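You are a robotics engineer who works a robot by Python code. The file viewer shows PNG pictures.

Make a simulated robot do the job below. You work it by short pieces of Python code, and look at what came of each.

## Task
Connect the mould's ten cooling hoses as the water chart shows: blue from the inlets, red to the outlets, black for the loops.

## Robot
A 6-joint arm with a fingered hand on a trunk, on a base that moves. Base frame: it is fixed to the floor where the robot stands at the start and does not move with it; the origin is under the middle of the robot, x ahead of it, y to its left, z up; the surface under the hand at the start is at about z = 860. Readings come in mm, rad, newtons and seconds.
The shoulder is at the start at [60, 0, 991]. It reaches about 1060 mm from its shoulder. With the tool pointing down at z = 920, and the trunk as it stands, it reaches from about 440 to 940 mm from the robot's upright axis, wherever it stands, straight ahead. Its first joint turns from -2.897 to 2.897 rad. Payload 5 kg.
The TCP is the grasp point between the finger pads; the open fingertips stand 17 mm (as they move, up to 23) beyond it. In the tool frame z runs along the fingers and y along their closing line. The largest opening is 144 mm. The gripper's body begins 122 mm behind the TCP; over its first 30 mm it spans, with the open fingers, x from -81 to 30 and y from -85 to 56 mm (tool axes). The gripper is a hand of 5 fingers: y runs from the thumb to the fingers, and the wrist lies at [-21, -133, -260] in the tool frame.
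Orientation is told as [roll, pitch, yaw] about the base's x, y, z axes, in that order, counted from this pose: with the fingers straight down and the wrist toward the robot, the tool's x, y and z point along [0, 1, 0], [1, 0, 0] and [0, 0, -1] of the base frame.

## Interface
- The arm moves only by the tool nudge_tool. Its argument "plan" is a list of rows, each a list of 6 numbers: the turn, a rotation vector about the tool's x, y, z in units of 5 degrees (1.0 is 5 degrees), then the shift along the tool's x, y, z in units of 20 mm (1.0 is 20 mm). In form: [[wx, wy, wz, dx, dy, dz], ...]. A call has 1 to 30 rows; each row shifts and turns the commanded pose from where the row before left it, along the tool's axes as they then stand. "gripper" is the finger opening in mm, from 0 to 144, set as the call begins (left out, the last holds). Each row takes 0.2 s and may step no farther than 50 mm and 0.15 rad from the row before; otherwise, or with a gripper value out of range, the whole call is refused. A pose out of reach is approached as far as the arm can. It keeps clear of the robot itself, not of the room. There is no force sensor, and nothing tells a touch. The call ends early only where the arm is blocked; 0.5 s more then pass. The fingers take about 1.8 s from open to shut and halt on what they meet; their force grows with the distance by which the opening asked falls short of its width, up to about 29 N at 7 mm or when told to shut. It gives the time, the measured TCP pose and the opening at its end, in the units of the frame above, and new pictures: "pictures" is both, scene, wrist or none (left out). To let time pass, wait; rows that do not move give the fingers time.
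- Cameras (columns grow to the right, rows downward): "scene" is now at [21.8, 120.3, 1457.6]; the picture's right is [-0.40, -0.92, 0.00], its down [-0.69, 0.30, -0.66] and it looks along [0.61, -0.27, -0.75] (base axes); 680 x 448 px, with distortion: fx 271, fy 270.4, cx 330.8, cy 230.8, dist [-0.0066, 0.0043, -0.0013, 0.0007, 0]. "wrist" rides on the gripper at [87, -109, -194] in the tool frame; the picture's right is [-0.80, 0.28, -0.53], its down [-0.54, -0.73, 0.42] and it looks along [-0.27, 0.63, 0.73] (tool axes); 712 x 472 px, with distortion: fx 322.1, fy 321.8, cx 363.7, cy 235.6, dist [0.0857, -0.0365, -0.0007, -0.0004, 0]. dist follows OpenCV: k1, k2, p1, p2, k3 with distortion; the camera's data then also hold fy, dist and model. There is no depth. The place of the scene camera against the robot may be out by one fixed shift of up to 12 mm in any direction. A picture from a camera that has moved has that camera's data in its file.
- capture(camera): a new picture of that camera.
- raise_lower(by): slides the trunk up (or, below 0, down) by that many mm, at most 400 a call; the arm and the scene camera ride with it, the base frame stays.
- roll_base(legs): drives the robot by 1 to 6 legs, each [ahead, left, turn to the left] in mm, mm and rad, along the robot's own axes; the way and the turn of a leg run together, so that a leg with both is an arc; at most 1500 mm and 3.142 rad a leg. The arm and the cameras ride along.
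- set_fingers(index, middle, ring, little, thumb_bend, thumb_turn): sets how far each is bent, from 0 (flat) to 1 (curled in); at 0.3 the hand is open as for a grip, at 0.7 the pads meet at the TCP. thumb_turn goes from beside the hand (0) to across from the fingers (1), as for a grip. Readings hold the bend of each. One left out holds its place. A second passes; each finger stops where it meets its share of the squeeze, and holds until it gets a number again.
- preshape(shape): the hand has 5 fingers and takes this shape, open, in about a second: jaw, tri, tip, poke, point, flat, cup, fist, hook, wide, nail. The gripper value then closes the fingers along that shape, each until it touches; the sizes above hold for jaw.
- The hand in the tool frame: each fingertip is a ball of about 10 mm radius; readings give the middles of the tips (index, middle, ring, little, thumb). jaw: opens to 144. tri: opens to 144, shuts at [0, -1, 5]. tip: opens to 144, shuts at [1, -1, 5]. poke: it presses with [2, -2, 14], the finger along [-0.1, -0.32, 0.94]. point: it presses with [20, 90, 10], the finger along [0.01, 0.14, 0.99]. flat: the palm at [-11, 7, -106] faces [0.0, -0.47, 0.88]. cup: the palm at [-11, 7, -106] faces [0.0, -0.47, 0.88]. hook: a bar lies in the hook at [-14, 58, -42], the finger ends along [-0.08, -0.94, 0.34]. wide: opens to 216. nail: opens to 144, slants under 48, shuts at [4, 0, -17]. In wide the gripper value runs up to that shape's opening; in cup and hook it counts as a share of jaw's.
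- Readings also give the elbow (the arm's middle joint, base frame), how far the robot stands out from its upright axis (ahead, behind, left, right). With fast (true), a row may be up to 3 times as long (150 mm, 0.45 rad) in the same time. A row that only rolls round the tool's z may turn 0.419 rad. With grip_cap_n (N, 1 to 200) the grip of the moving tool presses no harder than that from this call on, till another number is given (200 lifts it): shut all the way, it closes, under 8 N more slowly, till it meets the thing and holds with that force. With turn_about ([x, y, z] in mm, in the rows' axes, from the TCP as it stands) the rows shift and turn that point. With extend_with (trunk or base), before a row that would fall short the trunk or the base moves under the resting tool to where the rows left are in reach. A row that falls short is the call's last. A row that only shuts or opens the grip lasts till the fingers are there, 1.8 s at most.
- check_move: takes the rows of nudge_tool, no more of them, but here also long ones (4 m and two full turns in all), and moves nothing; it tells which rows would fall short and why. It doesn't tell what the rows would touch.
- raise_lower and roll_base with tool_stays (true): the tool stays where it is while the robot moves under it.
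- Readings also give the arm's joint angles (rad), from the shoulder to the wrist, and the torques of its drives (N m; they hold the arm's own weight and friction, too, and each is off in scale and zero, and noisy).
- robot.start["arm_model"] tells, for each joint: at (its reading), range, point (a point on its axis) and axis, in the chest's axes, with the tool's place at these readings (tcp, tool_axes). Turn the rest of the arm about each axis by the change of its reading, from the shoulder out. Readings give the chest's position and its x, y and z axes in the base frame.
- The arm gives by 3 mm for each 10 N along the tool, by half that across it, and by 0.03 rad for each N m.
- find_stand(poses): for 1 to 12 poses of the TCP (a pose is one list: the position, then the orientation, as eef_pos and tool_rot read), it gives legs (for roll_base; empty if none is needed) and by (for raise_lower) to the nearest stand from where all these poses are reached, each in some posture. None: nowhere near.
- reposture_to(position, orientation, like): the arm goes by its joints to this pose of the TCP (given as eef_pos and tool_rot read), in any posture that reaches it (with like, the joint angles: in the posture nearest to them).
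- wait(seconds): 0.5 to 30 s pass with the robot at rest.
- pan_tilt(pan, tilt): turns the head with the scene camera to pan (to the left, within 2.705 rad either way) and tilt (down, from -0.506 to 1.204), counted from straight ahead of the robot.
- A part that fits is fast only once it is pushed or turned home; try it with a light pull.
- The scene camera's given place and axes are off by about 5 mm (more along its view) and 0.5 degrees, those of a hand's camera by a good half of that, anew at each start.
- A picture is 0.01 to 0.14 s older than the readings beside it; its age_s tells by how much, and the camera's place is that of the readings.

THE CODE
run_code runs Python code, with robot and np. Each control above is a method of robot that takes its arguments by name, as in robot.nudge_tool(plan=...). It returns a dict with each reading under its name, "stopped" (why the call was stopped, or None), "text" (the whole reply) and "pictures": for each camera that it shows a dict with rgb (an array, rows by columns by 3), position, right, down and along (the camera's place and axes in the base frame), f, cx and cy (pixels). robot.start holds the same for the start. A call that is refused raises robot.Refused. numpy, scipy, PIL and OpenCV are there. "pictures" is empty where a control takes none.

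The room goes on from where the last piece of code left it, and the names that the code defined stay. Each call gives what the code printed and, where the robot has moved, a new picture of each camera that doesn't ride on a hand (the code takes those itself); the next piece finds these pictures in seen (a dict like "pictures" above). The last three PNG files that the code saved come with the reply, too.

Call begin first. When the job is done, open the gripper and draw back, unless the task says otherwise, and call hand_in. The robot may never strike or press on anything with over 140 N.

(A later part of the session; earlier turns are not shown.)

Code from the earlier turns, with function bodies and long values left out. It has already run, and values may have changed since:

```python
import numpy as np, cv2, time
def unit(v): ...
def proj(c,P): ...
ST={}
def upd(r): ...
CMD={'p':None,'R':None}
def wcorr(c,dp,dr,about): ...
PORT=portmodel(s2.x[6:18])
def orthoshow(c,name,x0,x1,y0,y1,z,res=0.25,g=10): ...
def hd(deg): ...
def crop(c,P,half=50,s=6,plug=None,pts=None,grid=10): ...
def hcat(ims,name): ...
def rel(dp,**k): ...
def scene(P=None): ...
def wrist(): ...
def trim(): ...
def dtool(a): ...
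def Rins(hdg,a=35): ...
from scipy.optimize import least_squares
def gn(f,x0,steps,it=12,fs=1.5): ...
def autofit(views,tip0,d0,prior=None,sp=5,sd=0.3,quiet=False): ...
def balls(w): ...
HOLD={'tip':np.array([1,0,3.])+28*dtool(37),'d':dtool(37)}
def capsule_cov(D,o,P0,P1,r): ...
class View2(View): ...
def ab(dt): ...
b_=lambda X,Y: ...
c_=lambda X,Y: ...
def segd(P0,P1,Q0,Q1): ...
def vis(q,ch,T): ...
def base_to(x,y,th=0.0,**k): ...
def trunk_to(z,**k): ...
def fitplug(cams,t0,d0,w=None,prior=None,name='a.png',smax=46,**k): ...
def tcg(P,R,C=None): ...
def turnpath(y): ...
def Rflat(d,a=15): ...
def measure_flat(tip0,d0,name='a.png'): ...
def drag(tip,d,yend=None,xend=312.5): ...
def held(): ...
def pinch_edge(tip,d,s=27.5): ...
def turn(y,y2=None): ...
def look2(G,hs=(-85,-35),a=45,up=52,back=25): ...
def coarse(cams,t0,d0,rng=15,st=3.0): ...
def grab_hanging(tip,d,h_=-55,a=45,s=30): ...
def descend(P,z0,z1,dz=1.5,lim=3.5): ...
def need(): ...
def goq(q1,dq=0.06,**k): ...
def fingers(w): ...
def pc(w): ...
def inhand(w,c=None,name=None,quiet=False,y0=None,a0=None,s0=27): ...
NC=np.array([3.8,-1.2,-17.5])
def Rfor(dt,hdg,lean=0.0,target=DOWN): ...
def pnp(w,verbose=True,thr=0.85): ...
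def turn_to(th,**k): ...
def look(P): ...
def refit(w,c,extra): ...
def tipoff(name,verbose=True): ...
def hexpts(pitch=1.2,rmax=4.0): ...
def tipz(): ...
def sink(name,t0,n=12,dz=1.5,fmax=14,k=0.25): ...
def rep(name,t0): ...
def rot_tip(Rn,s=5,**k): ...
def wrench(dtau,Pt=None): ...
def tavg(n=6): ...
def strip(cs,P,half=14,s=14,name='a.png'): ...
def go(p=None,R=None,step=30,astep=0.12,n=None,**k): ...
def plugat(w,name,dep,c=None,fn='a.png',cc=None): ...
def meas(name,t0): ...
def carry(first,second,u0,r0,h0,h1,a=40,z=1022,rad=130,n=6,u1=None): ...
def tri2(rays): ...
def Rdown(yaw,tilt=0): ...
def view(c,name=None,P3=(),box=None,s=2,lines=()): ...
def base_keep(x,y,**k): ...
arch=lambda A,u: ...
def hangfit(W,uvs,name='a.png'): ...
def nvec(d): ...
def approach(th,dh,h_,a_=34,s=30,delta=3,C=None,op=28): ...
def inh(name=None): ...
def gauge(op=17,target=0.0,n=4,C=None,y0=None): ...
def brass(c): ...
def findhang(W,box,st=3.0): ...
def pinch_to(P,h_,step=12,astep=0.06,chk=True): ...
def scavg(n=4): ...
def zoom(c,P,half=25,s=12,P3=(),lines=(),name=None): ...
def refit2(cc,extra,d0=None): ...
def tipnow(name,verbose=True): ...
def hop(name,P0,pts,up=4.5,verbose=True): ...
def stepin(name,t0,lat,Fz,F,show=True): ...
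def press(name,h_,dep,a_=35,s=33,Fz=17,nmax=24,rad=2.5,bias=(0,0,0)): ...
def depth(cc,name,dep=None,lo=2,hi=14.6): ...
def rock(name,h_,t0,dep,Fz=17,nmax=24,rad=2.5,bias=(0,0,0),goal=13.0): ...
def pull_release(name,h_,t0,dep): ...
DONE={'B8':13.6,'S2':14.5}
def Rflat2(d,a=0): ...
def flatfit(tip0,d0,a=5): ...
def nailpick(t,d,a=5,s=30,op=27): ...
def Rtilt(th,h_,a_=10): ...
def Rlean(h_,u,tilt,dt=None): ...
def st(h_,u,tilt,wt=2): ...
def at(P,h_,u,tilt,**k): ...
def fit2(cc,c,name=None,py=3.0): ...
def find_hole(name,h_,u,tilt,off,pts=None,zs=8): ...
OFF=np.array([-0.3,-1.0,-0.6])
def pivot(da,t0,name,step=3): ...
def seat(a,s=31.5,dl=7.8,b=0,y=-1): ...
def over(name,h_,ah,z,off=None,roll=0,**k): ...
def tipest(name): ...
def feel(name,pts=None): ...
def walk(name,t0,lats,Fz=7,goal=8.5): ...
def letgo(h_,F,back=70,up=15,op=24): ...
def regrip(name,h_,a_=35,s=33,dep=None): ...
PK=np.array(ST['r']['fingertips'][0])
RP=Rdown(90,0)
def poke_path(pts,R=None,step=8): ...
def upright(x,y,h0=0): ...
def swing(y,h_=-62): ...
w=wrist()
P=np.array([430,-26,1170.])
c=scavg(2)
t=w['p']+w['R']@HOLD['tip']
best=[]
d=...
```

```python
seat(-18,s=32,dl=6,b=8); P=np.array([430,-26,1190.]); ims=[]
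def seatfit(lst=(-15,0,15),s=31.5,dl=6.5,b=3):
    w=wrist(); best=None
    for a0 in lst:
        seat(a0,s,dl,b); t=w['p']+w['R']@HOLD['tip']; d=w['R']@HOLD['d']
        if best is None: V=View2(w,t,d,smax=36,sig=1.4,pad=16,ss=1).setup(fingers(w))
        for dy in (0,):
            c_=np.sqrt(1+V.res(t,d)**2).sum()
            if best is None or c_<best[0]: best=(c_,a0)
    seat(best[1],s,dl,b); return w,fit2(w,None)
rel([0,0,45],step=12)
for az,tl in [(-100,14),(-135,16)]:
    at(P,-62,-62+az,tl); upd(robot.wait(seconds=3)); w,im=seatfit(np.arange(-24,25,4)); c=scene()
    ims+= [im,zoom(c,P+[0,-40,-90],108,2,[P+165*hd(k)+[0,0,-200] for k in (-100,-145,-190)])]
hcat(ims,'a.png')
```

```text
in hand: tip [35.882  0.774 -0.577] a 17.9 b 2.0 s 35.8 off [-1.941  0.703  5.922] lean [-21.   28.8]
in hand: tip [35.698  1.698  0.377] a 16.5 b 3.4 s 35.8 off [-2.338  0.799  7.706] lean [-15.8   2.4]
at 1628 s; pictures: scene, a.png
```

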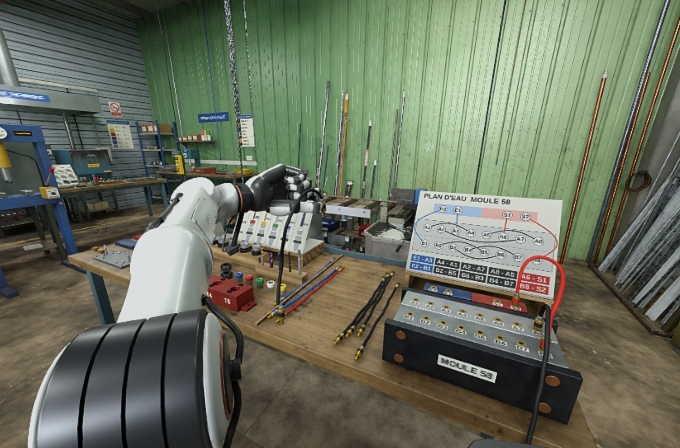

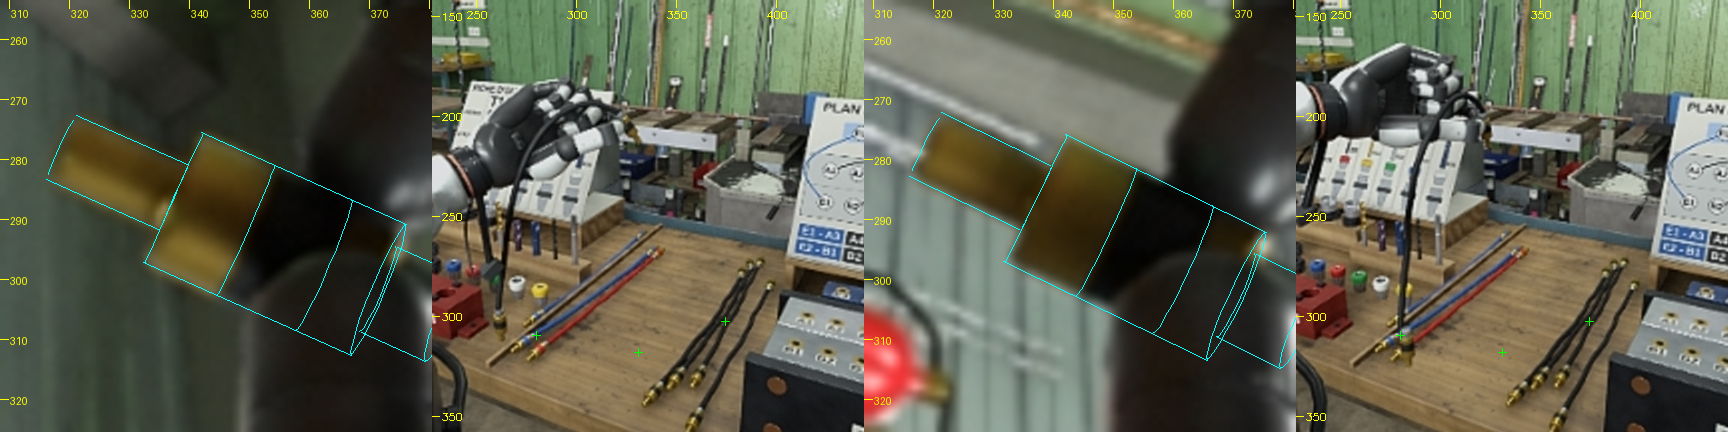

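```python
def to_mould(name,h_,u,base,trunk,y0):
    P=PORT[name]
    at([405,y0,1150],h_,u,9); base_keep(base[0],base[1]); need(); trunk_to(trunk,tool_stays=True); need()
    at([430,P[1]+25,1095],h_,u,9); upd(robot.wait(seconds=2))
    at([435,P[1]+20,1020],h_,u,9); at([P[0],P[1],1018],h_,u,8)
def fix(name,h_,u,z=48,tilt=3):
    global OFF
    P=PORT[name]; at(P+[0,0,z],h_,u,tilt); trim(); w=wrist(); cc=pnp(w)
    if cc is not None: OFF=(cc['p']+cc['R']@HOLD['tip'])-(w['p']+w['R']@HOLD['tip'])
    cc=cc or w; c=scene(P+[0,0,20]); c=scavg(3); im=fit2(cc,c)
    t=cc['p']+cc['R']@HOLD['tip']; print('tip-port',t-P,'OFF',OFF)
    return hcat([im,zoom(c,P+[-90,0,-40],108,2)],'a.png'),cc,c
print(ST['r']['chest position'])
to_mould('A7',-62,172,(-120,-680),740,-26+0)
im,cc,c=fix('A7',-62,172)
```

```text
[-140.0, -297.0, 850.6]
trim [-0.424  0.137 -0.72 ] [-0.005 -0.003 -0.   ]
pnp 7 A4 B4 A5 B5 A6 B6 B7 shift [ 0.651 -0.848 -1.125] rot [ 0.831 -1.122  1.868] rms 0.21
in hand: tip [33.896  5.061  4.124] a 19.8 b 8.9 s 36.2 off [-3.534  0.659  9.499] lean [-9.4  0.4]
tip-port [ 5.713 -2.377 47.92 ] OFF [ 0.675 -0.826 -1.122]
at 1649 s; pictures: scene, a.png
```

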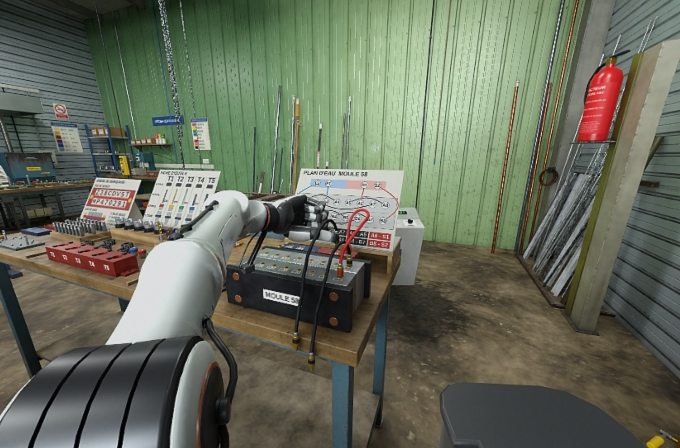

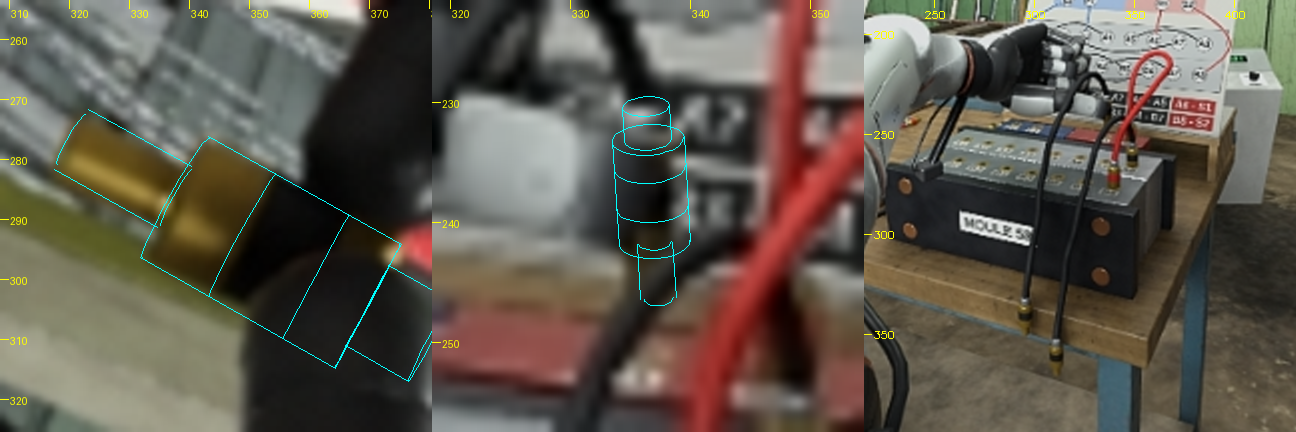

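```python
def lowfit(name,h_,u,z=14,tilt=3):
    P=PORT[name]; at(P+[0,0,z]-OFF,h_,u,tilt,step=8); w=wrist(); cc=wcorr(w,OFF,np.zeros(3),w['position']); cc['p']=w['p']+OFF; cc['R']=w['R']; cc['tips']=w['tips']
    c=scavg(4); im=fit2(cc,c); t=cc['p']+cc['R']@HOLD['tip']; d=cc['R']@HOLD['d']; print('tip-port',t-P)
    return hcat([im,zoom(c,t-12*d,18,12,[P])],'a.png'),cc,c
seat(17,36,7.7,5,0); im,cc,c=lowfit('A7',-62,172,z=9)
```

```text
in hand: tip [33.73   4.354  3.204] a 22.0 b 8.1 s 35.9 off [-3.056  0.506  7.368] lean [-8.   2.9]
tip-port [ 3.998 -1.17   9.255]
at 1651 s; pictures: scene, a.png
```

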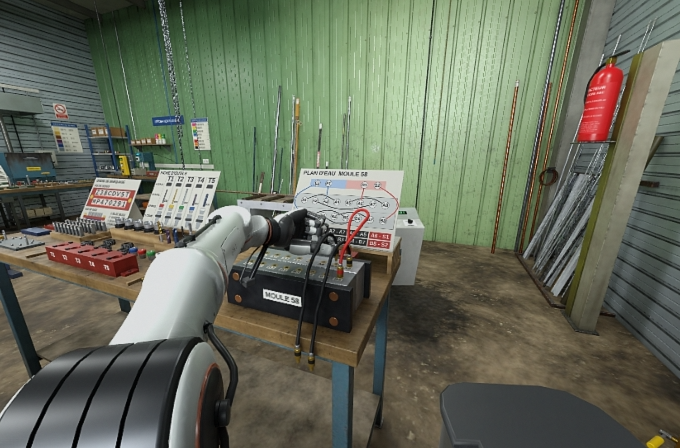

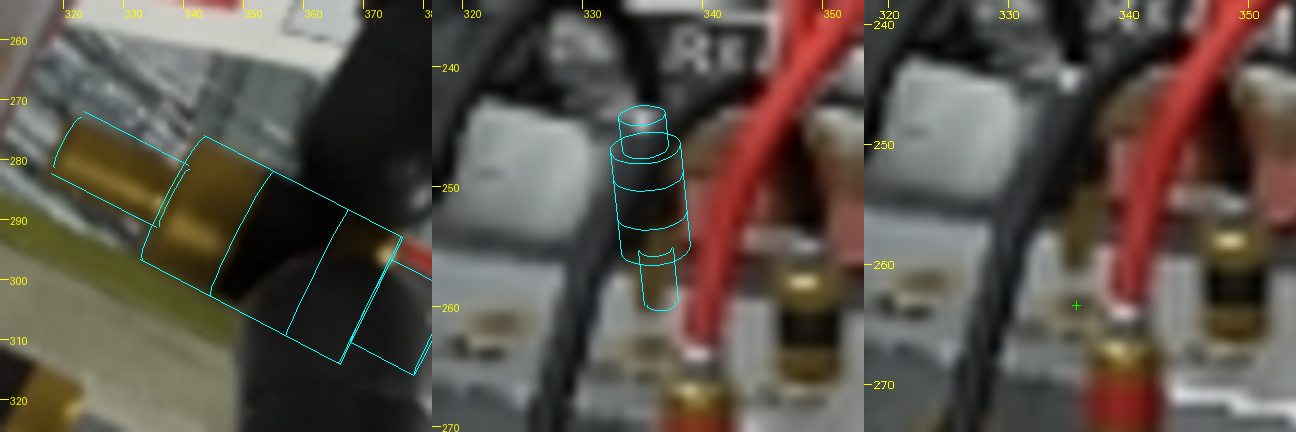

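```python
def linepts(h_,n=3,p=1.5):
    v=hd(h_+30)[:2]; u=hd(h_+120)[:2]; L=[k*p*sg*v for k in range(1,n+1) for sg in (-1,1)]
    L+=[k*p*v+sg*1.4*u for k in (0,-1,1,-2,2) for sg in (1,-1)]
    return [tuple(x) for x in L]
t,d=refit2(cc,[(c,3,335.75),(c,46,335.0)]); print(t-PORT['A7'])
at(PORT['A7']+[0,0,8]-OFF,-62,172,1,step=6)
t0=feel('A7',linepts(-62))
WL=[(0,0),(1,0),(2,0),(3,0),(2,1),(1,0),(2,-1),(3,0),(4,0),(2,0),(2,1.5),(2,-1.5)]
F,cc=walk('A7',t0,WL,goal=8)
c=scavg(2); t=cc['p']+cc['R']@HOLD['tip']; d=cc['R']@HOLD['d']
hcat([crop(cc,t-20*d,36,6,(t,d)),zoom(c,t-12*d,18,12,[PORT['A7'],PORT['A7']+[0,0,40]])],'a.png')
```

```text
in hand: tip [34.808  3.273  0.958] a 19.3 b 7.4 s 35.6 off [-2.36  -0.111  6.796] world d [ 0.106 -0.015 -0.994]
[1.836 0.426 8.863]
pnp: too few ['B4', 'B5']
pnp: too few ['B4']
pnp: too few ['B4', 'B5']
touch [1.9 1.  4.4] [ 0.3  0.1 -0.6]
pnp: too few ['B4', 'B5']
0 -1.3 0.8 F [ 0.2 -0.7  5.5] tip [-1.7  0.3 -0.7] sep 27.2
pnp: too few ['B4']
1 1.3 -0.8 F [2.3 0.6 2.6] tip [ 1.9 -0.7 -2.6] sep 26.6
pnp: too few ['B4']
[0 0] F [1.7 0.7 3.4] tip [ 2.5  0.  -4. ] sep 26.6
pnp: too few ['B4']
[1 0] F [0.6 1.3 5.7] tip [ 2.8 -0.2 -4.9] sep 26.6
pnp: too few ['B4']
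[2 0] F [1.2 0.6 5.9] tip [ 2.7 -0.1 -5.2] sep 26.6
pnp: too few ['B4']
[3 0] F [-2.4  0.3  5.9] tip [ 3.1  0.4 -5.6] sep 26.5
pnp: too few ['B4']
[2 1] F [ 1.7 -0.3  7.2] tip [ 2.3 -0.3 -5.7] sep 26.9
pnp: too few ['B4']
[1 0] F [3.  1.8 6.1] tip [ 2.  -0.6 -5.5] sep 26.9
pnp: too few ['B4']
[ 2 -1] F [-1.1  2.5  7.4] tip [ 2.8 -0.6 -5.6] sep 26.9
pnp: too few ['B4']
[3 0] F [-1.4  0.5  5.9] tip [ 3.4 -0.4 -5.9] sep 26.5
pnp: too few ['B4']
[4 0] F [-2.3 -0.   7.8] tip [ 3.4 -0.4 -6.2] sep 26.5
pnp: too few ['B4']
[2 0] F [2.5 1.4 5.9] tip [ 2.1 -0.2 -5.2] sep 26.8
pnp: too few ['B4']
[2.  1.5] F [ 0.9 -0.5  6.1] tip [ 2.4  0.4 -6.5] sep 26.8
pnp: too few ['B4']
[ 2.  -1.5] F [0.6 3.1 6.3] tip [ 2.7 -1.1 -7.4] sep 26.8
at 1666 s; pictures: scene, a.png
```

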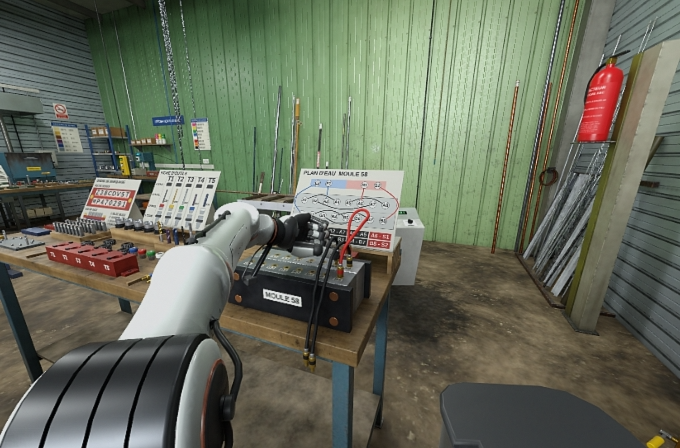

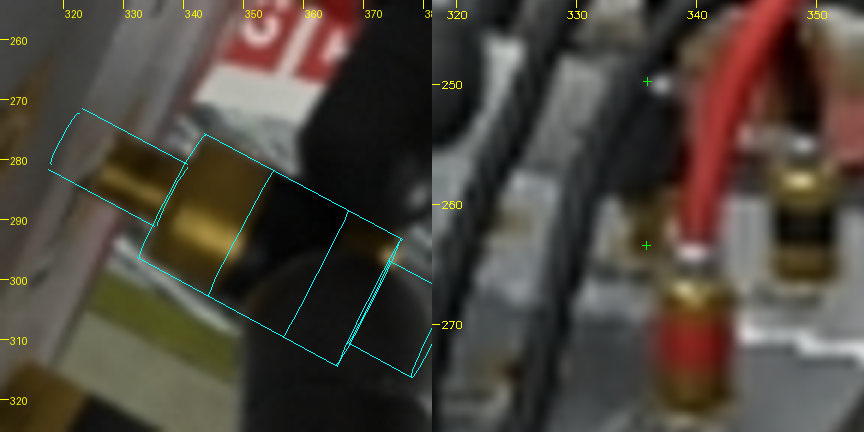

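```python
_pnp0=pnp
import io,contextlib
def pnp(w,verbose=True,thr=0.85):
    if verbose: return _pnp0(w,True,thr)
    with contextlib.redirect_stdout(io.StringIO()): return _pnp0(w,False,thr)
def finish(name,h_,F,dep,bias=(1,0,0),h2=None,a_=35):
    h2=h_ if h2 is None else h2
    letgo(h_,F); upd(robot.preshape(shape='tip')); go(gripper=26)
    t0,dep,i0=regrip(name,h2,a_=a_,dep=dep)
    dep,ims=rock(name,h2,t0,dep,rad=3,bias=bias,goal=13.6)
    if dep>13.6: ims.append(pull_release(name,h2,t0,dep)); DONE[name]=dep
    hcat([i0]+ims[-2:],'a.png'); return t0,dep
t0,dep=finish('A7',-62,F,6.0)
```

```text
trim [ 0.784  0.105 -0.776] [ 0.002  0.001 -0.002]
pnp 10 A2 A3 B3 A4 B4 A5 B5 A6 B6 B7 shift [ 0.802 -0.356 -0.694] rot [ 0.563  0.192 -1.098] rms 0.17
depth 7.2
0 0 0 F [-1.7  1.4  4.9] depth 7.4 hand 7.5 sep 30.5
1 0 0 F [-3.2  1.4  8.8] depth 7.6 hand 8.1 sep 30.7
2 0 0 F [ 1.4  2.1 11.8] depth 8.7 hand 10.2 sep 29.5
3 3 118 F [ 5.5 -1.8 15. ] depth 8.6 hand 10.4 sep 29.6
4 0 0 F [ 1.1  3.1 16.2] depth 8.8 hand 10.9 sep 29.6
5 3 -62 F [-1.1  5.3 15.8] depth 9.3 hand 12.1 sep 29.6
6 0 0 F [ 5.1  1.5 16.2] depth 10.0 hand 12.7 sep 30.3
7 3 28 F [-3.9  0.5 16.4] depth 10.1 hand 13.2 sep 29.2
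8 0 0 F [ 3.2  2.2 16.6] depth 10.2 hand 13.2 sep 28.9
9 3 -152 F [ 6.7  3.1 17.1] depth 10.4 hand 13.4 sep 28.9
10 0 0 F [ 0.2 -0.4 16.4] depth 10.3 hand 13.7 sep 29.6
11 3 118 F [ 2.4 -4.  16.5] depth 10.4 hand 13.7 sep 29.6
12 0 0 F [ 0.9  1.  16.4] depth 10.4 hand 13.9 sep 29.6
13 3 -62 F [-1.   4.2 16.2] depth 10.4 hand 13.9 sep 29.6
14 0 0 F [ 0.5  0.2 18.1] depth 10.3 hand 13.9 sep 29.6
15 3 28 F [-3.5 -1.6 17.4] depth 10.2 hand 14.3 sep 27.8
16 0 0 F [ 3.4 -0.3 16.4] depth 10.4 hand 14.2 sep 28.8
17 3 -152 F [ 7.1  1.6 17.4] depth 10.5 hand 14.2 sep 28.8
18 0 0 F [ 0.8 -0.2 16.7] depth 10.6 hand 14.2 sep 29.5
19 3 118 F [ 6.3 -2.5 16.8] depth 10.6 hand 14.3 sep 28.9
20 0 0 F [-0.4  0.6 15.1] depth 10.6 hand 14.4 sep 29.2
21 3 -62 F [-0.3  4.5 17.8] depth 10.5 hand 14.2 sep 29.2
22 0 0 F [-0.3 -0.1 16.7] depth 10.5 hand 14.3 sep 29.2
23 3 28 F [-3.5 -0.6 15.7] depth 10.4 hand 14.5 sep 29.2
at 1697 s; pictures: scene, a.png
```

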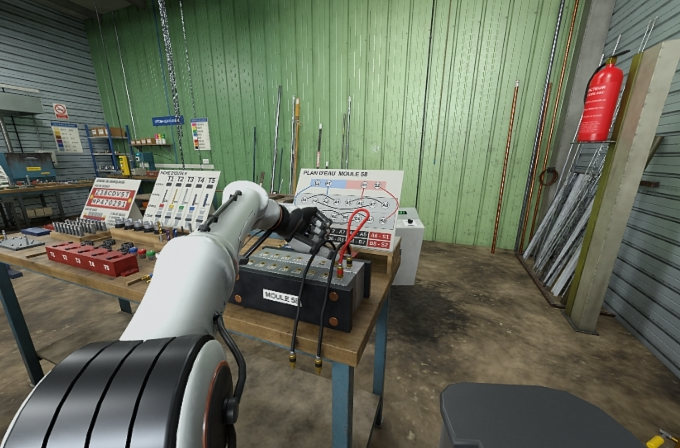

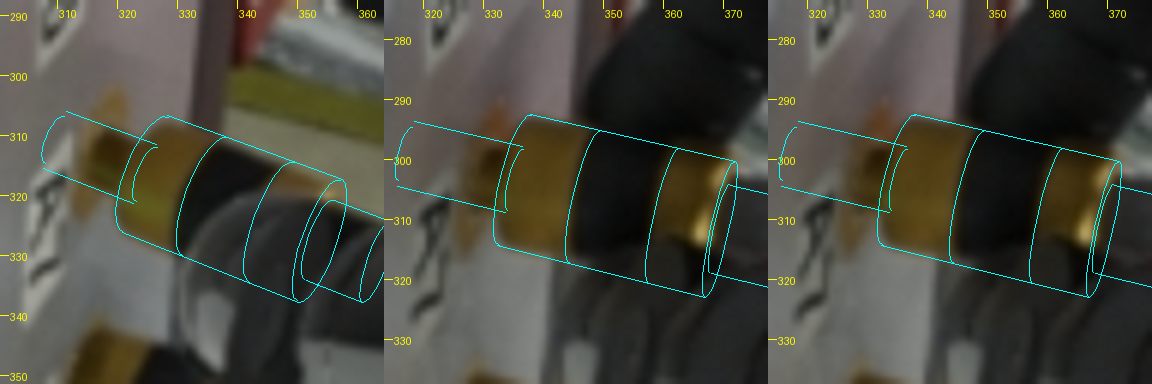

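```python
dep,ims=rock('A7',-62,t0,dep,Fz=21,rad=2.5,goal=13.6,nmax=16)
if dep>13.6: ims.append(pull_release('A7',-62,t0,dep)); DONE['A7']=dep
hcat(ims[-3:],'a.png')
```

```text
0 0 0 F [-0.3 -0.6  9. ] depth 10.7 hand 13.5 sep 29.0
1 0 0 F [-0.1 -0.3 12.7] depth 10.6 hand 13.9 sep 29.0
2 0 0 F [-0.3 -0.8 17.4] depth 10.6 hand 14.4 sep 29.5
3 2.5 118 F [ 4.8 -2.3 19.6] depth 10.8 hand 14.9 sep 29.5
4 0 0 F [ 0.5  0.8 19.9] depth 10.8 hand 15.5 sep 29.5
5 2.5 -62 F [-2.   5.5 19.4] depth 10.7 hand 16.1 sep 29.1
6 0 0 F [ 2.6  0.4 16.8] depth 12.6 hand 18.0 sep 29.1
7 2.5 28 F [-1.8 -2.5 19. ] depth 12.9 hand 18.6 sep 28.1
8 0 0 F [ 3.5  1.8 19.1] depth 13.8 hand 19.5 sep 29.6
9 2.5 -152 F [ 5.8  2.8 20.6] depth 14.2 hand 20.3 sep 29.4
10 0 0 F [-0.3 -2.1 19.8] depth 14.3 hand 20.6 sep 27.6
11 2.5 118 F [ 3.1 -4.5 21.4] depth 14.2 hand 20.6 sep 27.6
pull [ 0.4 -1.4 -8.1] depth 14.5
A7 free: depth 14.5
at 1710 s; pictures: scene, a.png
```

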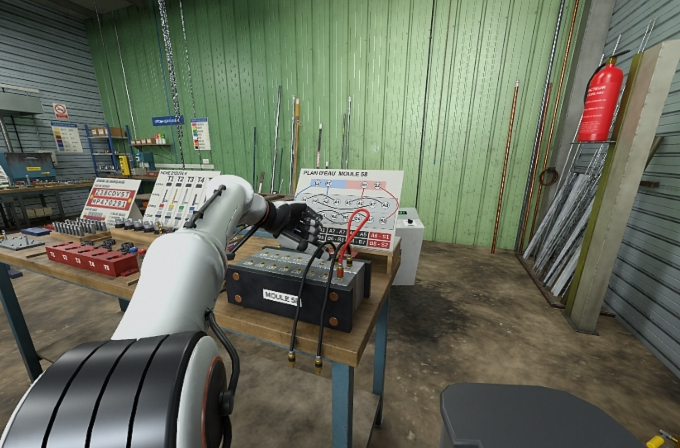

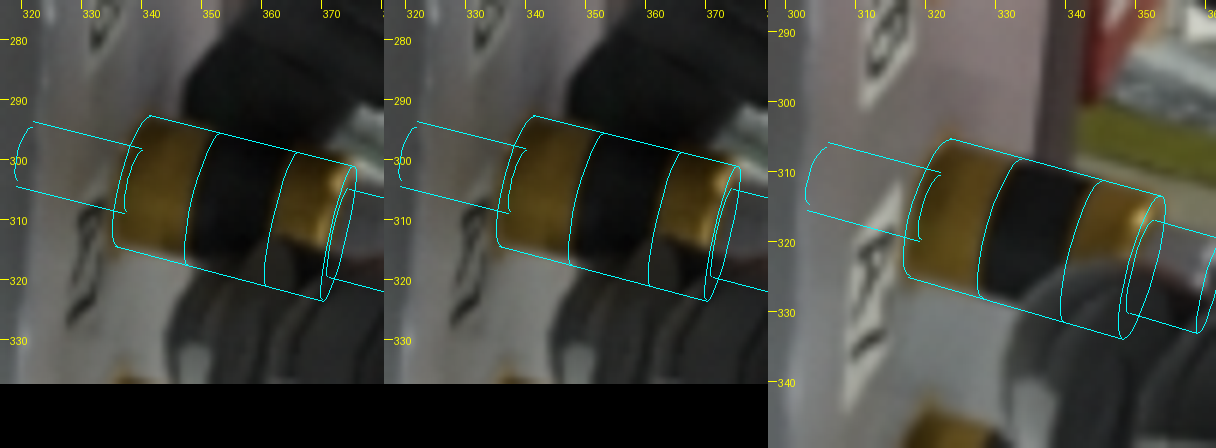

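```python
rel(-45*hd(-62)+[0,0,25],step=12); go([400,-380,1120],Rins(-55,45),step=25); upd(robot.preshape(shape='poke'))
base_keep(-140,-180); trunk_to(850,tool_stays=True); print(ST['p'])
go([380,30,1060],Rdown(10,15),step=25); w=wrist(); _=orthoshow(w,'a.png',300,560,-160,230,869,res=0.4,g=20)
```

```text
[ 367.2  133.4 1120.8]
at 1722 s; pictures: scene, a.png
```

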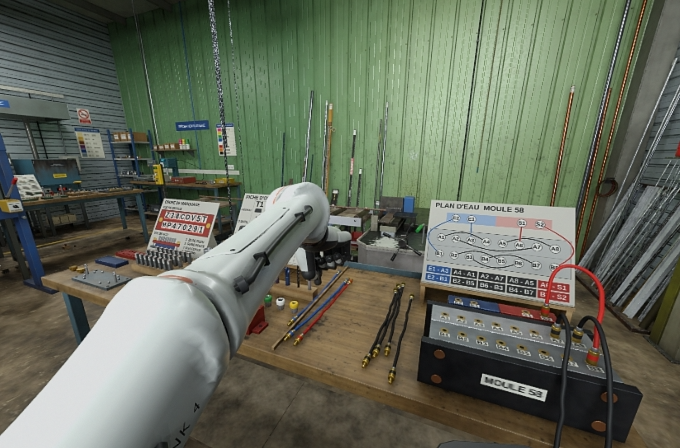

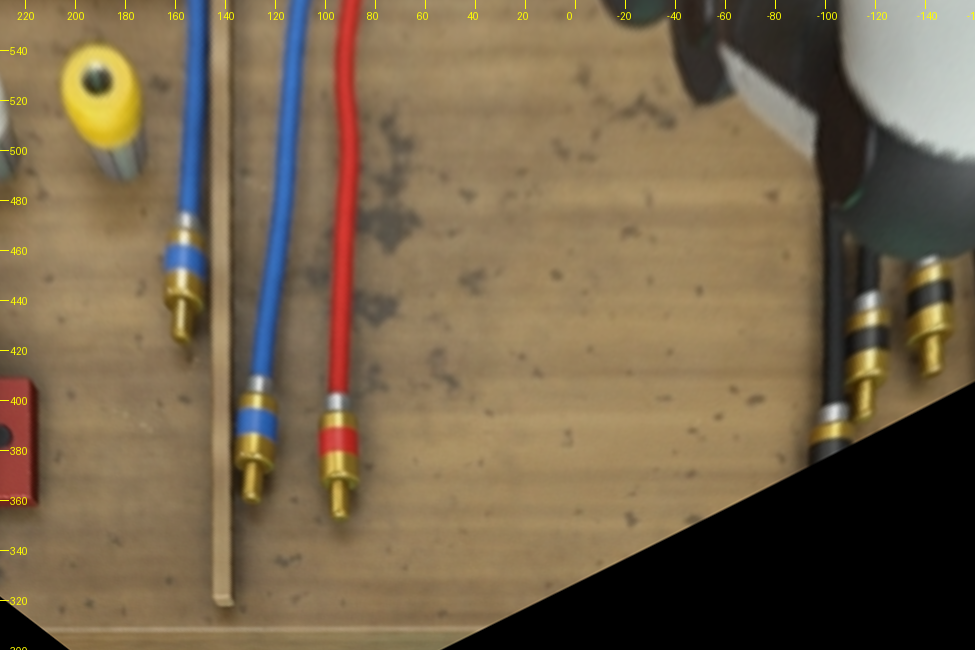

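```python
go(np.array([356,111,930.])-RP@PK,RP,step=25); trim()
poke_path([(356,111,890),(356,111,874),(360,100,874),(378,92,874),(383,60,874),(386,28,874),(386,36,874),(386,40,940)],step=7)
go([385,0,1000],Rflat2([-1,-0.25,0],8),step=20); w=wrist(); _=orthoshow(w,'c.png',320,440,-40,100,869,res=0.3,g=10)
upd(robot.preshape(shape='nail')); go(gripper=30)
```

```text
trim [ 1.163 -0.458 -0.519] [ 0.002 -0.004  0.006]
Traceback (most recent call last):
  File "code196", line 4, in <module>
    go([385,0,1000],Rflat2([-1,-0.25,0],8),step=20); w=wrist(); _=orthoshow(w,'c.png',320,440,-40,100,869,res=0.3,g=10)
    ~~^^^^^^^^^^^^^^^^^^^^^^^^^^^^^^^^^^^^^^^^^^^^^
  File "code104", line 10, in go
    if not t.startswith('every row'): raise Short(t)
                                      ^^^^^^^^^^^^^^
Short: would fall short: row 4 (row 4: joint 5 at its end (1 is at the shoulder); short by 3.0 mm and 0.017 rad; the last pose is in reach with the trunk moved by 100.0 mm; with extend_with the robot looks for a place from which the rows are in reach)
fingertips at the last pose, as now bent (base frame): [[379.0, 1.0, 996.0], [406.0, 1.0, 1064.0], [431.0, 2.0, 1073.0], [449.0, 5.0, 1080.0], [383.0, -4.0, 1060.0]]
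at 1737 s; pictures: scene
```

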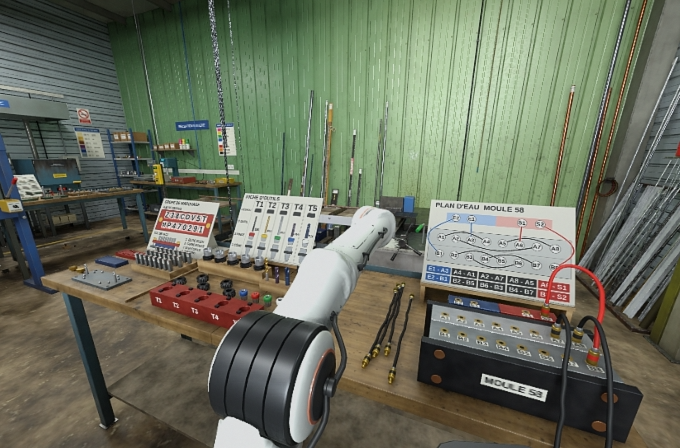

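```python
base_keep(-140,-290,tool_stays=True); trunk_to(880,tool_stays=True)
go([385,-10,975],Rflat2([-1,-0.2,0],8),step=20); upd(robot.preshape(shape='nail')); go(gripper=30)
w=wrist(); _=orthoshow(w,'c.png',320,440,-40,100,869,res=0.3,g=10)
```

```text
at 1746 s; pictures: scene, c.png
```

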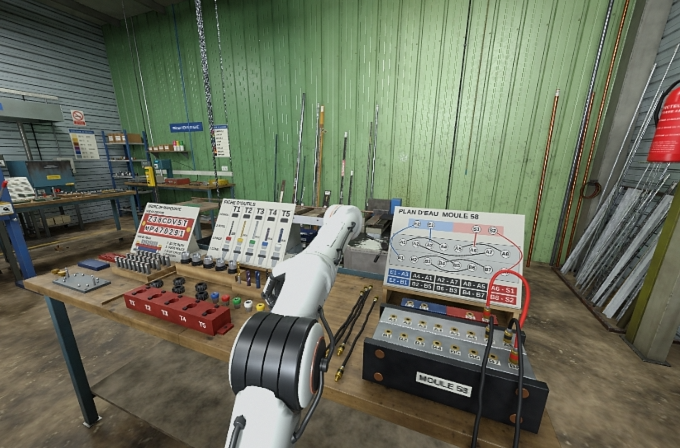

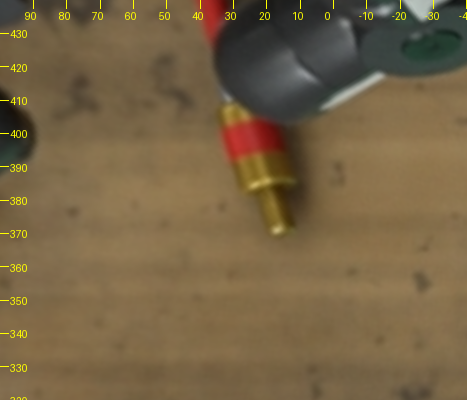

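```python
def nailpick(t,d,a=12,s=31,op=27):
    d=unit([d[0],d[1],0]); R=Rflat2(d,a); g=t-s*d; g[2]=871.5; P=tcg(g,R,NC)
    go(P+[0,0,25],R,step=15,gripper=op); trim()
    w=descend(P,P[2]+5,P[2]-5,dz=1.0,lim=3.0); i0=crop(w,g,40,5,(t,d))
    lag=w['p'][2]-CMD['p'][2]
    if lag>1.5: rel([0,0,min(lag-0.5,2.5)])
    HOLD['tip']=w['R'].T@(t-w['p']); HOLD['d']=w['R'].T@d
    go(gripper=0,grip_cap_n=5); upd(robot.wait(seconds=0.5)); print('sep',held()); need()
    rel([0,0,16],step=8); go(grip_cap_n=200); upd(robot.wait(seconds=0.5)); need()
    return hcat([i0,inh()],'b.png')
def swing(y,h_=-62,u=172):
    P=np.array([430,y,1175.]); ims=[]; AA=np.arange(-24,25,4)
    w,im=seatfit(AA); ims.append(im)
    at(P,h_,0,0); at(P,h_,h_-110,14); upd(robot.wait(seconds=3)); w,im=seatfit(AA); ims.append(im)
    at(P,h_,u,9); upd(robot.wait(seconds=3)); w,im=seatfit(AA); ims.append(im)
    c=scene(P+[0,-40,-90]); ims.append(zoom(c,P+[0,-40,-90],108,2,[P+165*hd(k)+[0,0,-200] for k in (-100,-145,-190)]))
    hcat(ims,'a.png')
t,d=flatfit([369,15],[-0.956,-0.29,0],8)
_=nailpick(t,d); trunk_to(850,tool_stays=True); need()
upright(400,20,8); swing(10)
```

```text
fit tip [368.377  16.076 869.004] d [-0.95  -0.313 -0.   ] rms 0.40 sd [0.145 0.203 0.071 0.016 0.002]
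trim [-0.362 -1.753 -0.014] [0.001 0.002 0.001]
stop z 852.5923525620509 F [ 0.714 -0.549  3.958] lag [ 0.096 -0.594  0.481] tips [390.314  48.966 869.854 406.046   2.766 871.191]
sep 32.8
a 6.2 b -4.2 s 30.4 delta 3.4 sep 31.2 tips [  4.3  12.8 -15.9   3.1 -18.4 -18.6]
in hand: tip [ 33.608   2.075 -12.606] a -3.3 b 4.5 s 29.6 off [0.303 0.967 6.59 ] lean [ 11.  -10.8]
in hand: tip [ 34.299   1.691 -12.508] a -1.5 b 5.2 s 30.5 off [0.136 0.147 5.775] lean [-15.2  -0.2]
in hand: tip [33.042  3.705 -4.237] a 11.5 b 7.3 s 31.7 off [-1.542  0.904  6.994] lean [-16.7  11.8]
at 1786 s; pictures: scene, b.png, a.png
```

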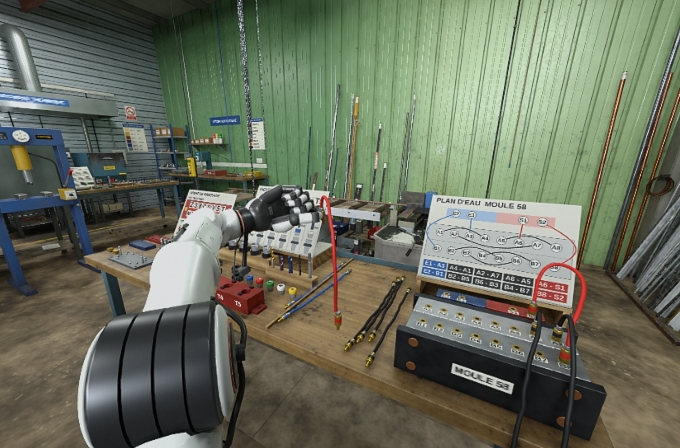

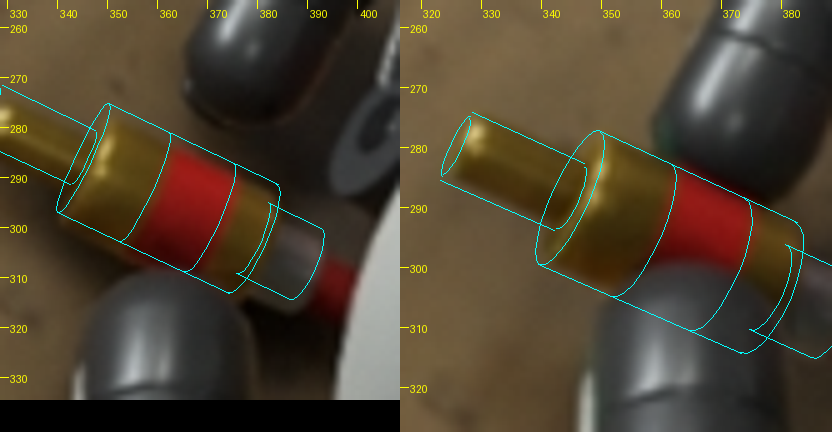

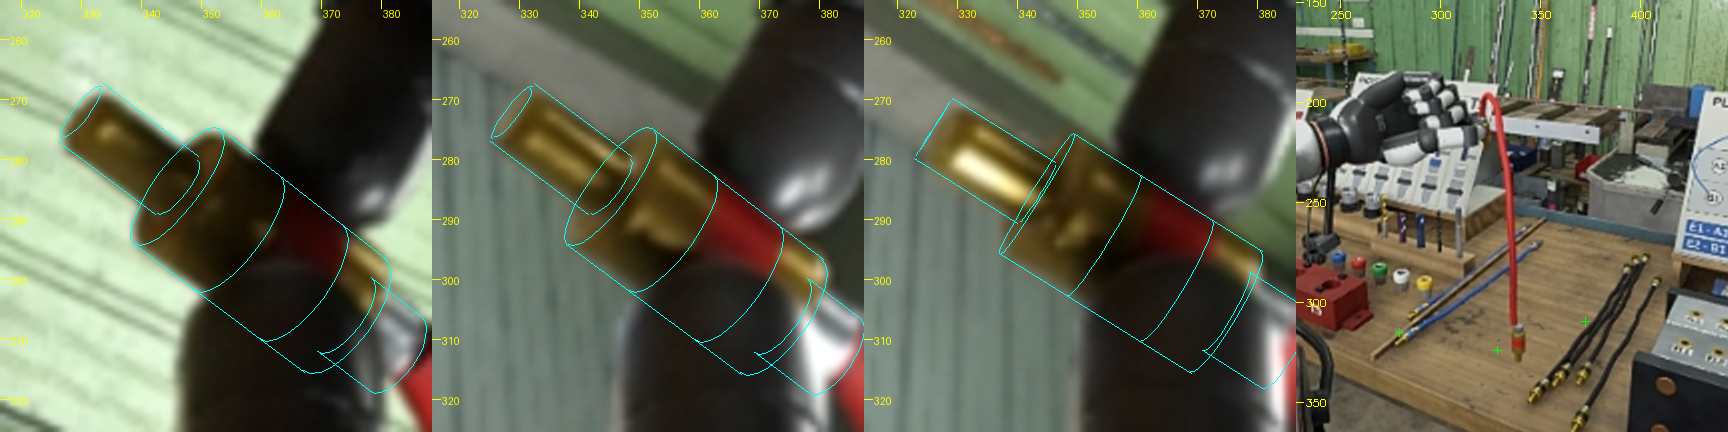

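```python
P=np.array([430,10,1185.]); AA=np.arange(-24,25,4); ims=[]
seat(1,30.5,6.3,5,0); at(P,-62,-62-135,20); upd(robot.wait(seconds=4)); w,im=seatfit(AA,s=31.5); ims.append(im); c=scene()
ims.append(zoom(c,P+[0,-40,-90],108,2,[P+165*hd(k)+[0,0,-200] for k in (-100,-145,-190)]))
at(P,-62,172,10); upd(robot.wait(seconds=3)); w,im=seatfit(AA,s=31.5); ims.append(im); c=scene()
ims.append(zoom(c,P+[0,-40,-90],108,2,[P+165*hd(k)+[0,0,-200] for k in (-100,-145,-190)])); hcat(ims,'a.png')
```

```text
in hand: tip [ 34.598   4.688 -10.309] a 1.2 b 9.9 s 31.5 off [-0.213  0.453  6.56 ] lean [-22.9   3.9]
in hand: tip [32.905  7.104 -7.24 ] a 6.6 b 14.5 s 31.2 off [-0.916  0.496  6.775] lean [-16.5   3.9]
at 1797 s; pictures: scene, a.png
```

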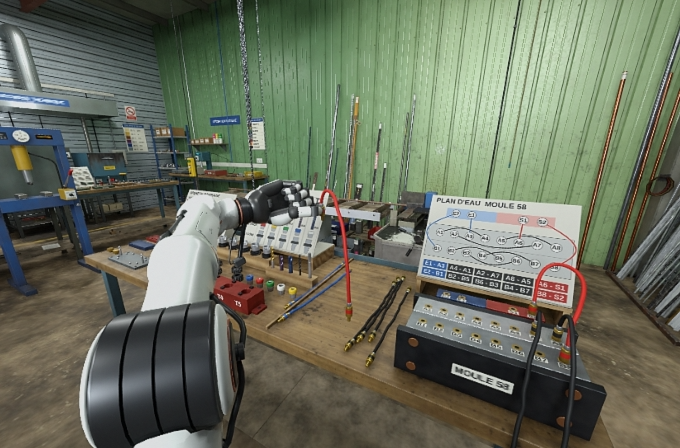

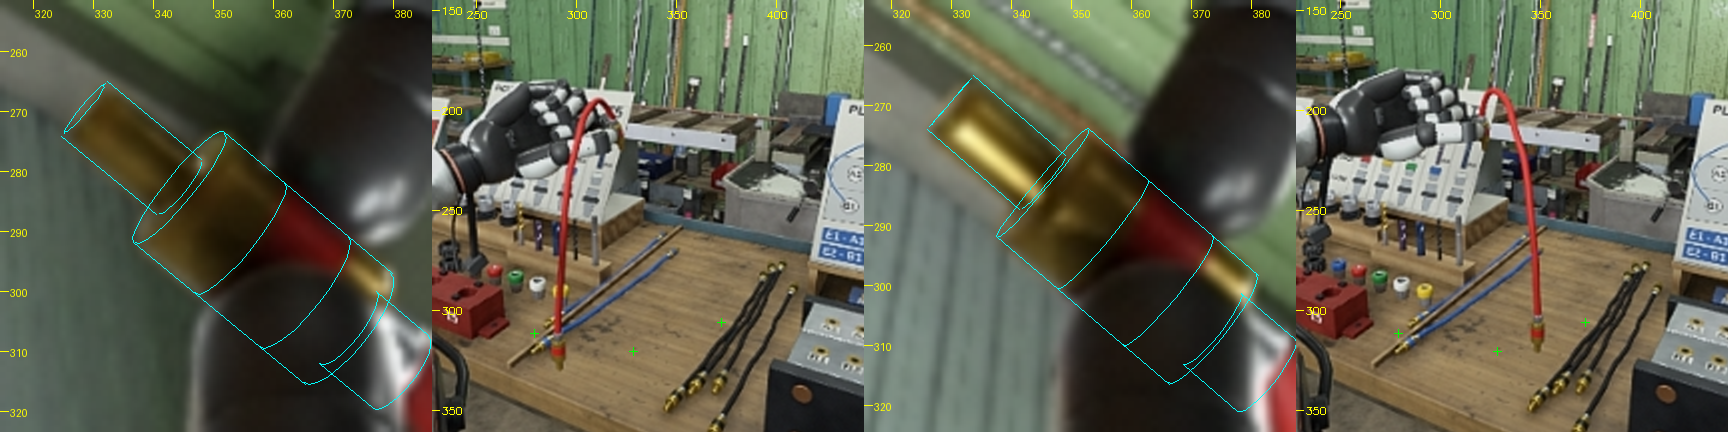

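```python
c=scavg(4); w=wrist(); t=w['p']+w['R']@HOLD['tip']; d=w['R']@HOLD['d']
ims=[zoom(c,t-25*d,20,11)]
for a_,b_ in ((6,14),(-5,7),(-14,2)):
    seat(a_,31,6.5,b_,-0.5); t=w['p']+w['R']@HOLD['tip']; d=w['R']@HOLD['d']; print(a_,b_,proj(c,t),proj(c,t-46*d),'wrist tip',proj(w,t))
hcat(ims,'a.png'); print(w['tips'][[0,4]])
```

```text
6 14 [322.93  218.943] [319.335 203.474] wrist tip [330.006 269.455]
-5 7 [320.761 220.1  ] [320.496 203.576] wrist tip [329.738 269.114]
-14 2 [318.855 220.625] [321.396 203.917] wrist tip [331.225 269.431]
[[  4.6  11.9 -15.9]
 [  4.4 -15.9 -18.1]]
at 1797 s; pictures: a.png
```

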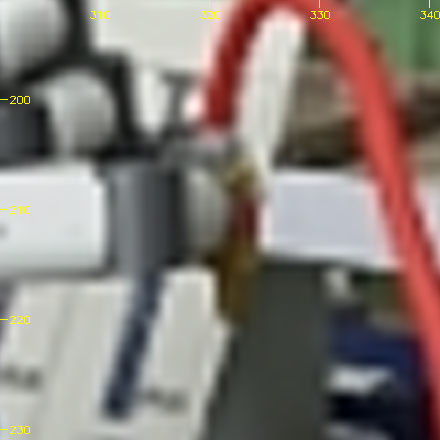

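```python
seat(0,31,6.5,10.5,-0.5)
def to_mould(name,h_,u,base,trunk,y0,tilt=9,dy=20):
    P=PORT[name]
    at([405,y0,1150],h_,u,tilt); base_keep(base[0],base[1]); need(); trunk_to(trunk,tool_stays=True); need()
    at([420,P[1]+dy+5,1095],h_,u,tilt); upd(robot.wait(seconds=2))
    at([425,P[1]+dy,1025],h_,u,tilt); at([P[0],P[1]+dy/2,1022],h_,u,tilt)
to_mould('A6',-60,168,(-120,-660),740,10,tilt=17,dy=60)
w=wrist(); c=scene(PORT['A6']); c=scavg(2); print(ST['r']['joint angles'],w['position'])
t=w['p']+w['R']@HOLD['tip']; d=w['R']@HOLD['d']
hcat([crop(w,t-20*d,36,6,(t,d)),crop(c,t-20*d,18,12,(t,d)),zoom(c,PORT['A6']+[-90,0,-40],108,2)],'a.png')
```

```text
[1.213, 0.175, 0.0, 1.634, -2.276, 1.391, -0.134] [ 320.289 -338.249  929.537]
at 1813 s; pictures: scene, a.png
```

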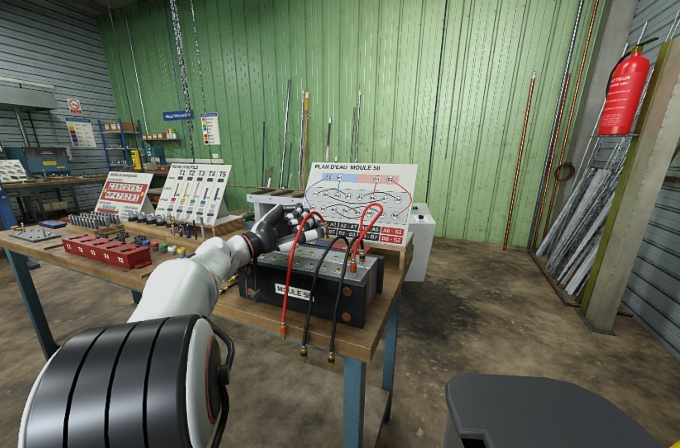

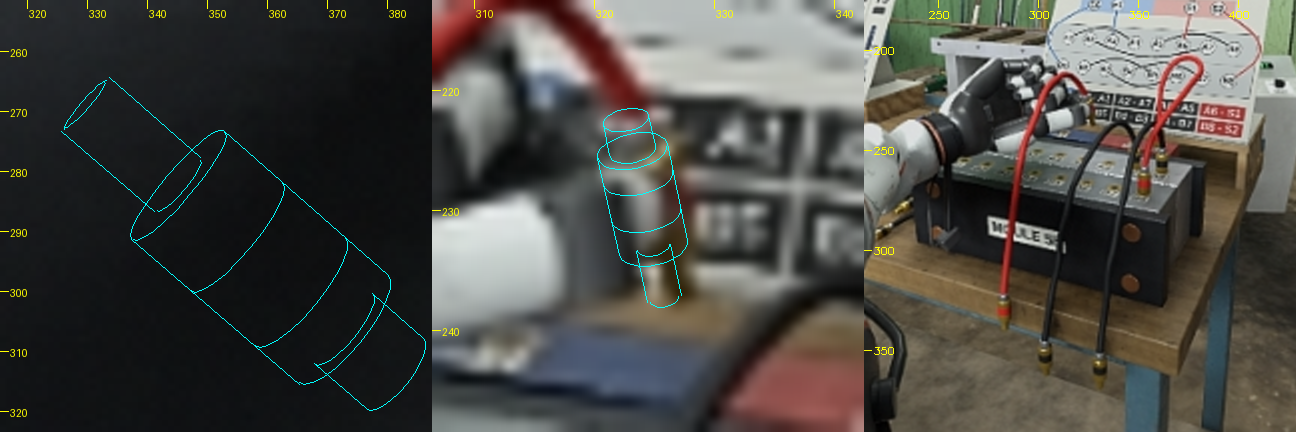

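```python
def Rent(h_,fw):
    """in-hand direction upright, then the plug's top leaned fw degrees toward the fingers"""
    return Rlean(h_,h_,fw)
def put(name,R,z,**k):
    go(PORT[name]+[0,0,z]-R@HOLD['tip']-OFF,R,**{'step':8,'astep':0.04,**k}); need()
def offcam(w):
    cc=wcorr(w,OFF,np.zeros(3),w['position']); cc['p']=w['p']+OFF; cc['R']=w['R']; cc['tips']=w['tips']; return cc
R=Rent(-60,9); put('A6',R,40); trim(); w=wrist(); cc=pnp(w)
if cc is not None: OFF=(cc['p']+cc['R']@HOLD['tip'])-(w['p']+w['R']@HOLD['tip'])
cc=offcam(w); i1=fit2(cc,None)
put('A6',R,12); w=wrist(); cc=offcam(w); c=scavg(4); t=cc['p']+cc['R']@HOLD['tip']; d=cc['R']@HOLD['d']; print(t-PORT['A6'],proj(c,t-3*d),proj(c,t-46*d),proj(c,PORT['A6']),cc['position'])
hcat([i1,crop(cc,t-20*d,36,6,(t,d)),zoom(c,t-12*d,18,12,[PORT['A6']]),zoom(c,PORT['A6']+[-90,0,-40],108,2)],'a.png')
```

```text
trim [ 0.729  0.607 -0.368] [ 0.005 -0.002  0.004]
pnp 6 A3 B3 B4 B5 B6 B7 shift [ 0.939 -0.789 -0.648] rot [ 0.595 -0.588 -1.081] rms 0.17
in hand: tip [33.565  9.568 -9.222] a 1.5 b 8.0 s 31.2 off [-1.102  6.416  7.46 ] lean [ 5.9 -5. ]
[ 0.159 -1.899 10.89 ] [335.954 251.57 ] [337.957 236.606] [335.141 256.179] [ 294.721 -364.32   979.766]
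at 1822 s; pictures: scene, a.png
```

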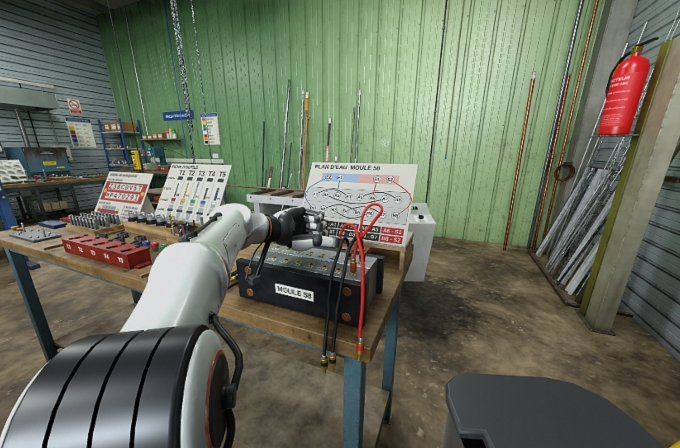

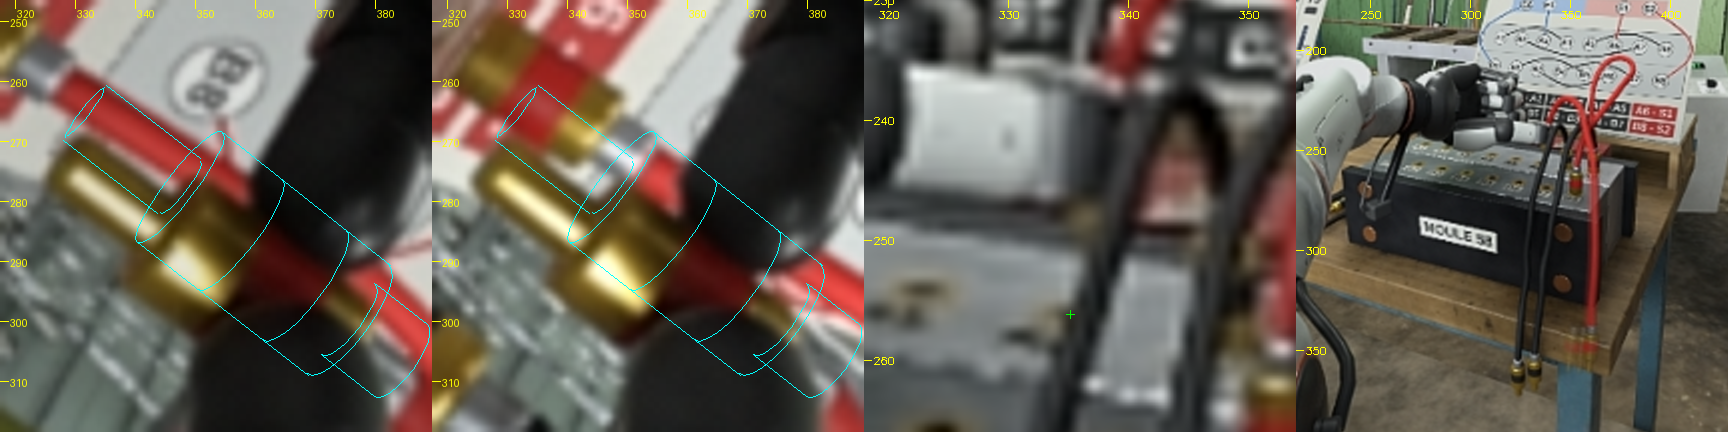

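```python
upd(robot.wait(seconds=3)); w=wrist(); cc=offcam(w); c=scavg(4)
def manual(cc,pts,extra=(),a0=5,b0=5,sa=15,sb=6):
    """pts: (s, pixel) on the plug's axis in the wrist picture; extra: (cam, s, column)"""
    def mk(x):
        d=unit(dtool(x[0])+[0,np.tan(np.radians(x[1])),0]); return NC+x[2]*d+x[3]*nvec(d)+[0,x[4]+1.2,0],d
    def f(x):
        tt,dt=mk(x); t=cc['p']+cc['R']@tt; d=cc['R']@dt
        return np.r_[np.concatenate([(proj(cc,t-s*d)-uv)/0.4 for s,uv in pts]),[(proj(k,t-s*d)[0]-u)/0.3 for k,s,u in extra],(x[0]-a0)/sa,(x[1]-b0)/sb,(x[3]-7.3)/1.5,(x[4]+0.5)/1.0]
    x=least_squares(f,[a0,b0,31,7,0]).x; HOLD['tip'],HOLD['d']=mk(x); print('a,b,s,delta,y',x.round(1))
    return cc['p']+cc['R']@HOLD['tip'],cc['R']@HOLD['d']
t,d=manual(cc,[(0,(326.0,274.0)),(14.2,(342.3,285.0))])
for k in range(2):
    V=[View2(cc,t,d,smax=23,sig=1.4,pad=2).setup(fingers(cc))]
print(t-PORT['A6'],proj(c,t-3*d),proj(c,t-46*d))
hcat([crop(cc,t-20*d,36,8,(t,d)),zoom(c,t-12*d,24,12,[PORT[k] for k in ('A4','A5','A6','B5','B6')]+[t,t-46*d])],'a.png'); _=zoom(c,PORT['A6']+[-90,-30,-40],100,4,name='b.png')
```

```text
a,b,s,delta,y [-4.7  0.1 31.4  7.7 -0.6]
[-10.232  -4.63   10.895] [335.484 252.951] [338.878 237.611]
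at 1825 s; pictures: scene, a.png, b.png
```

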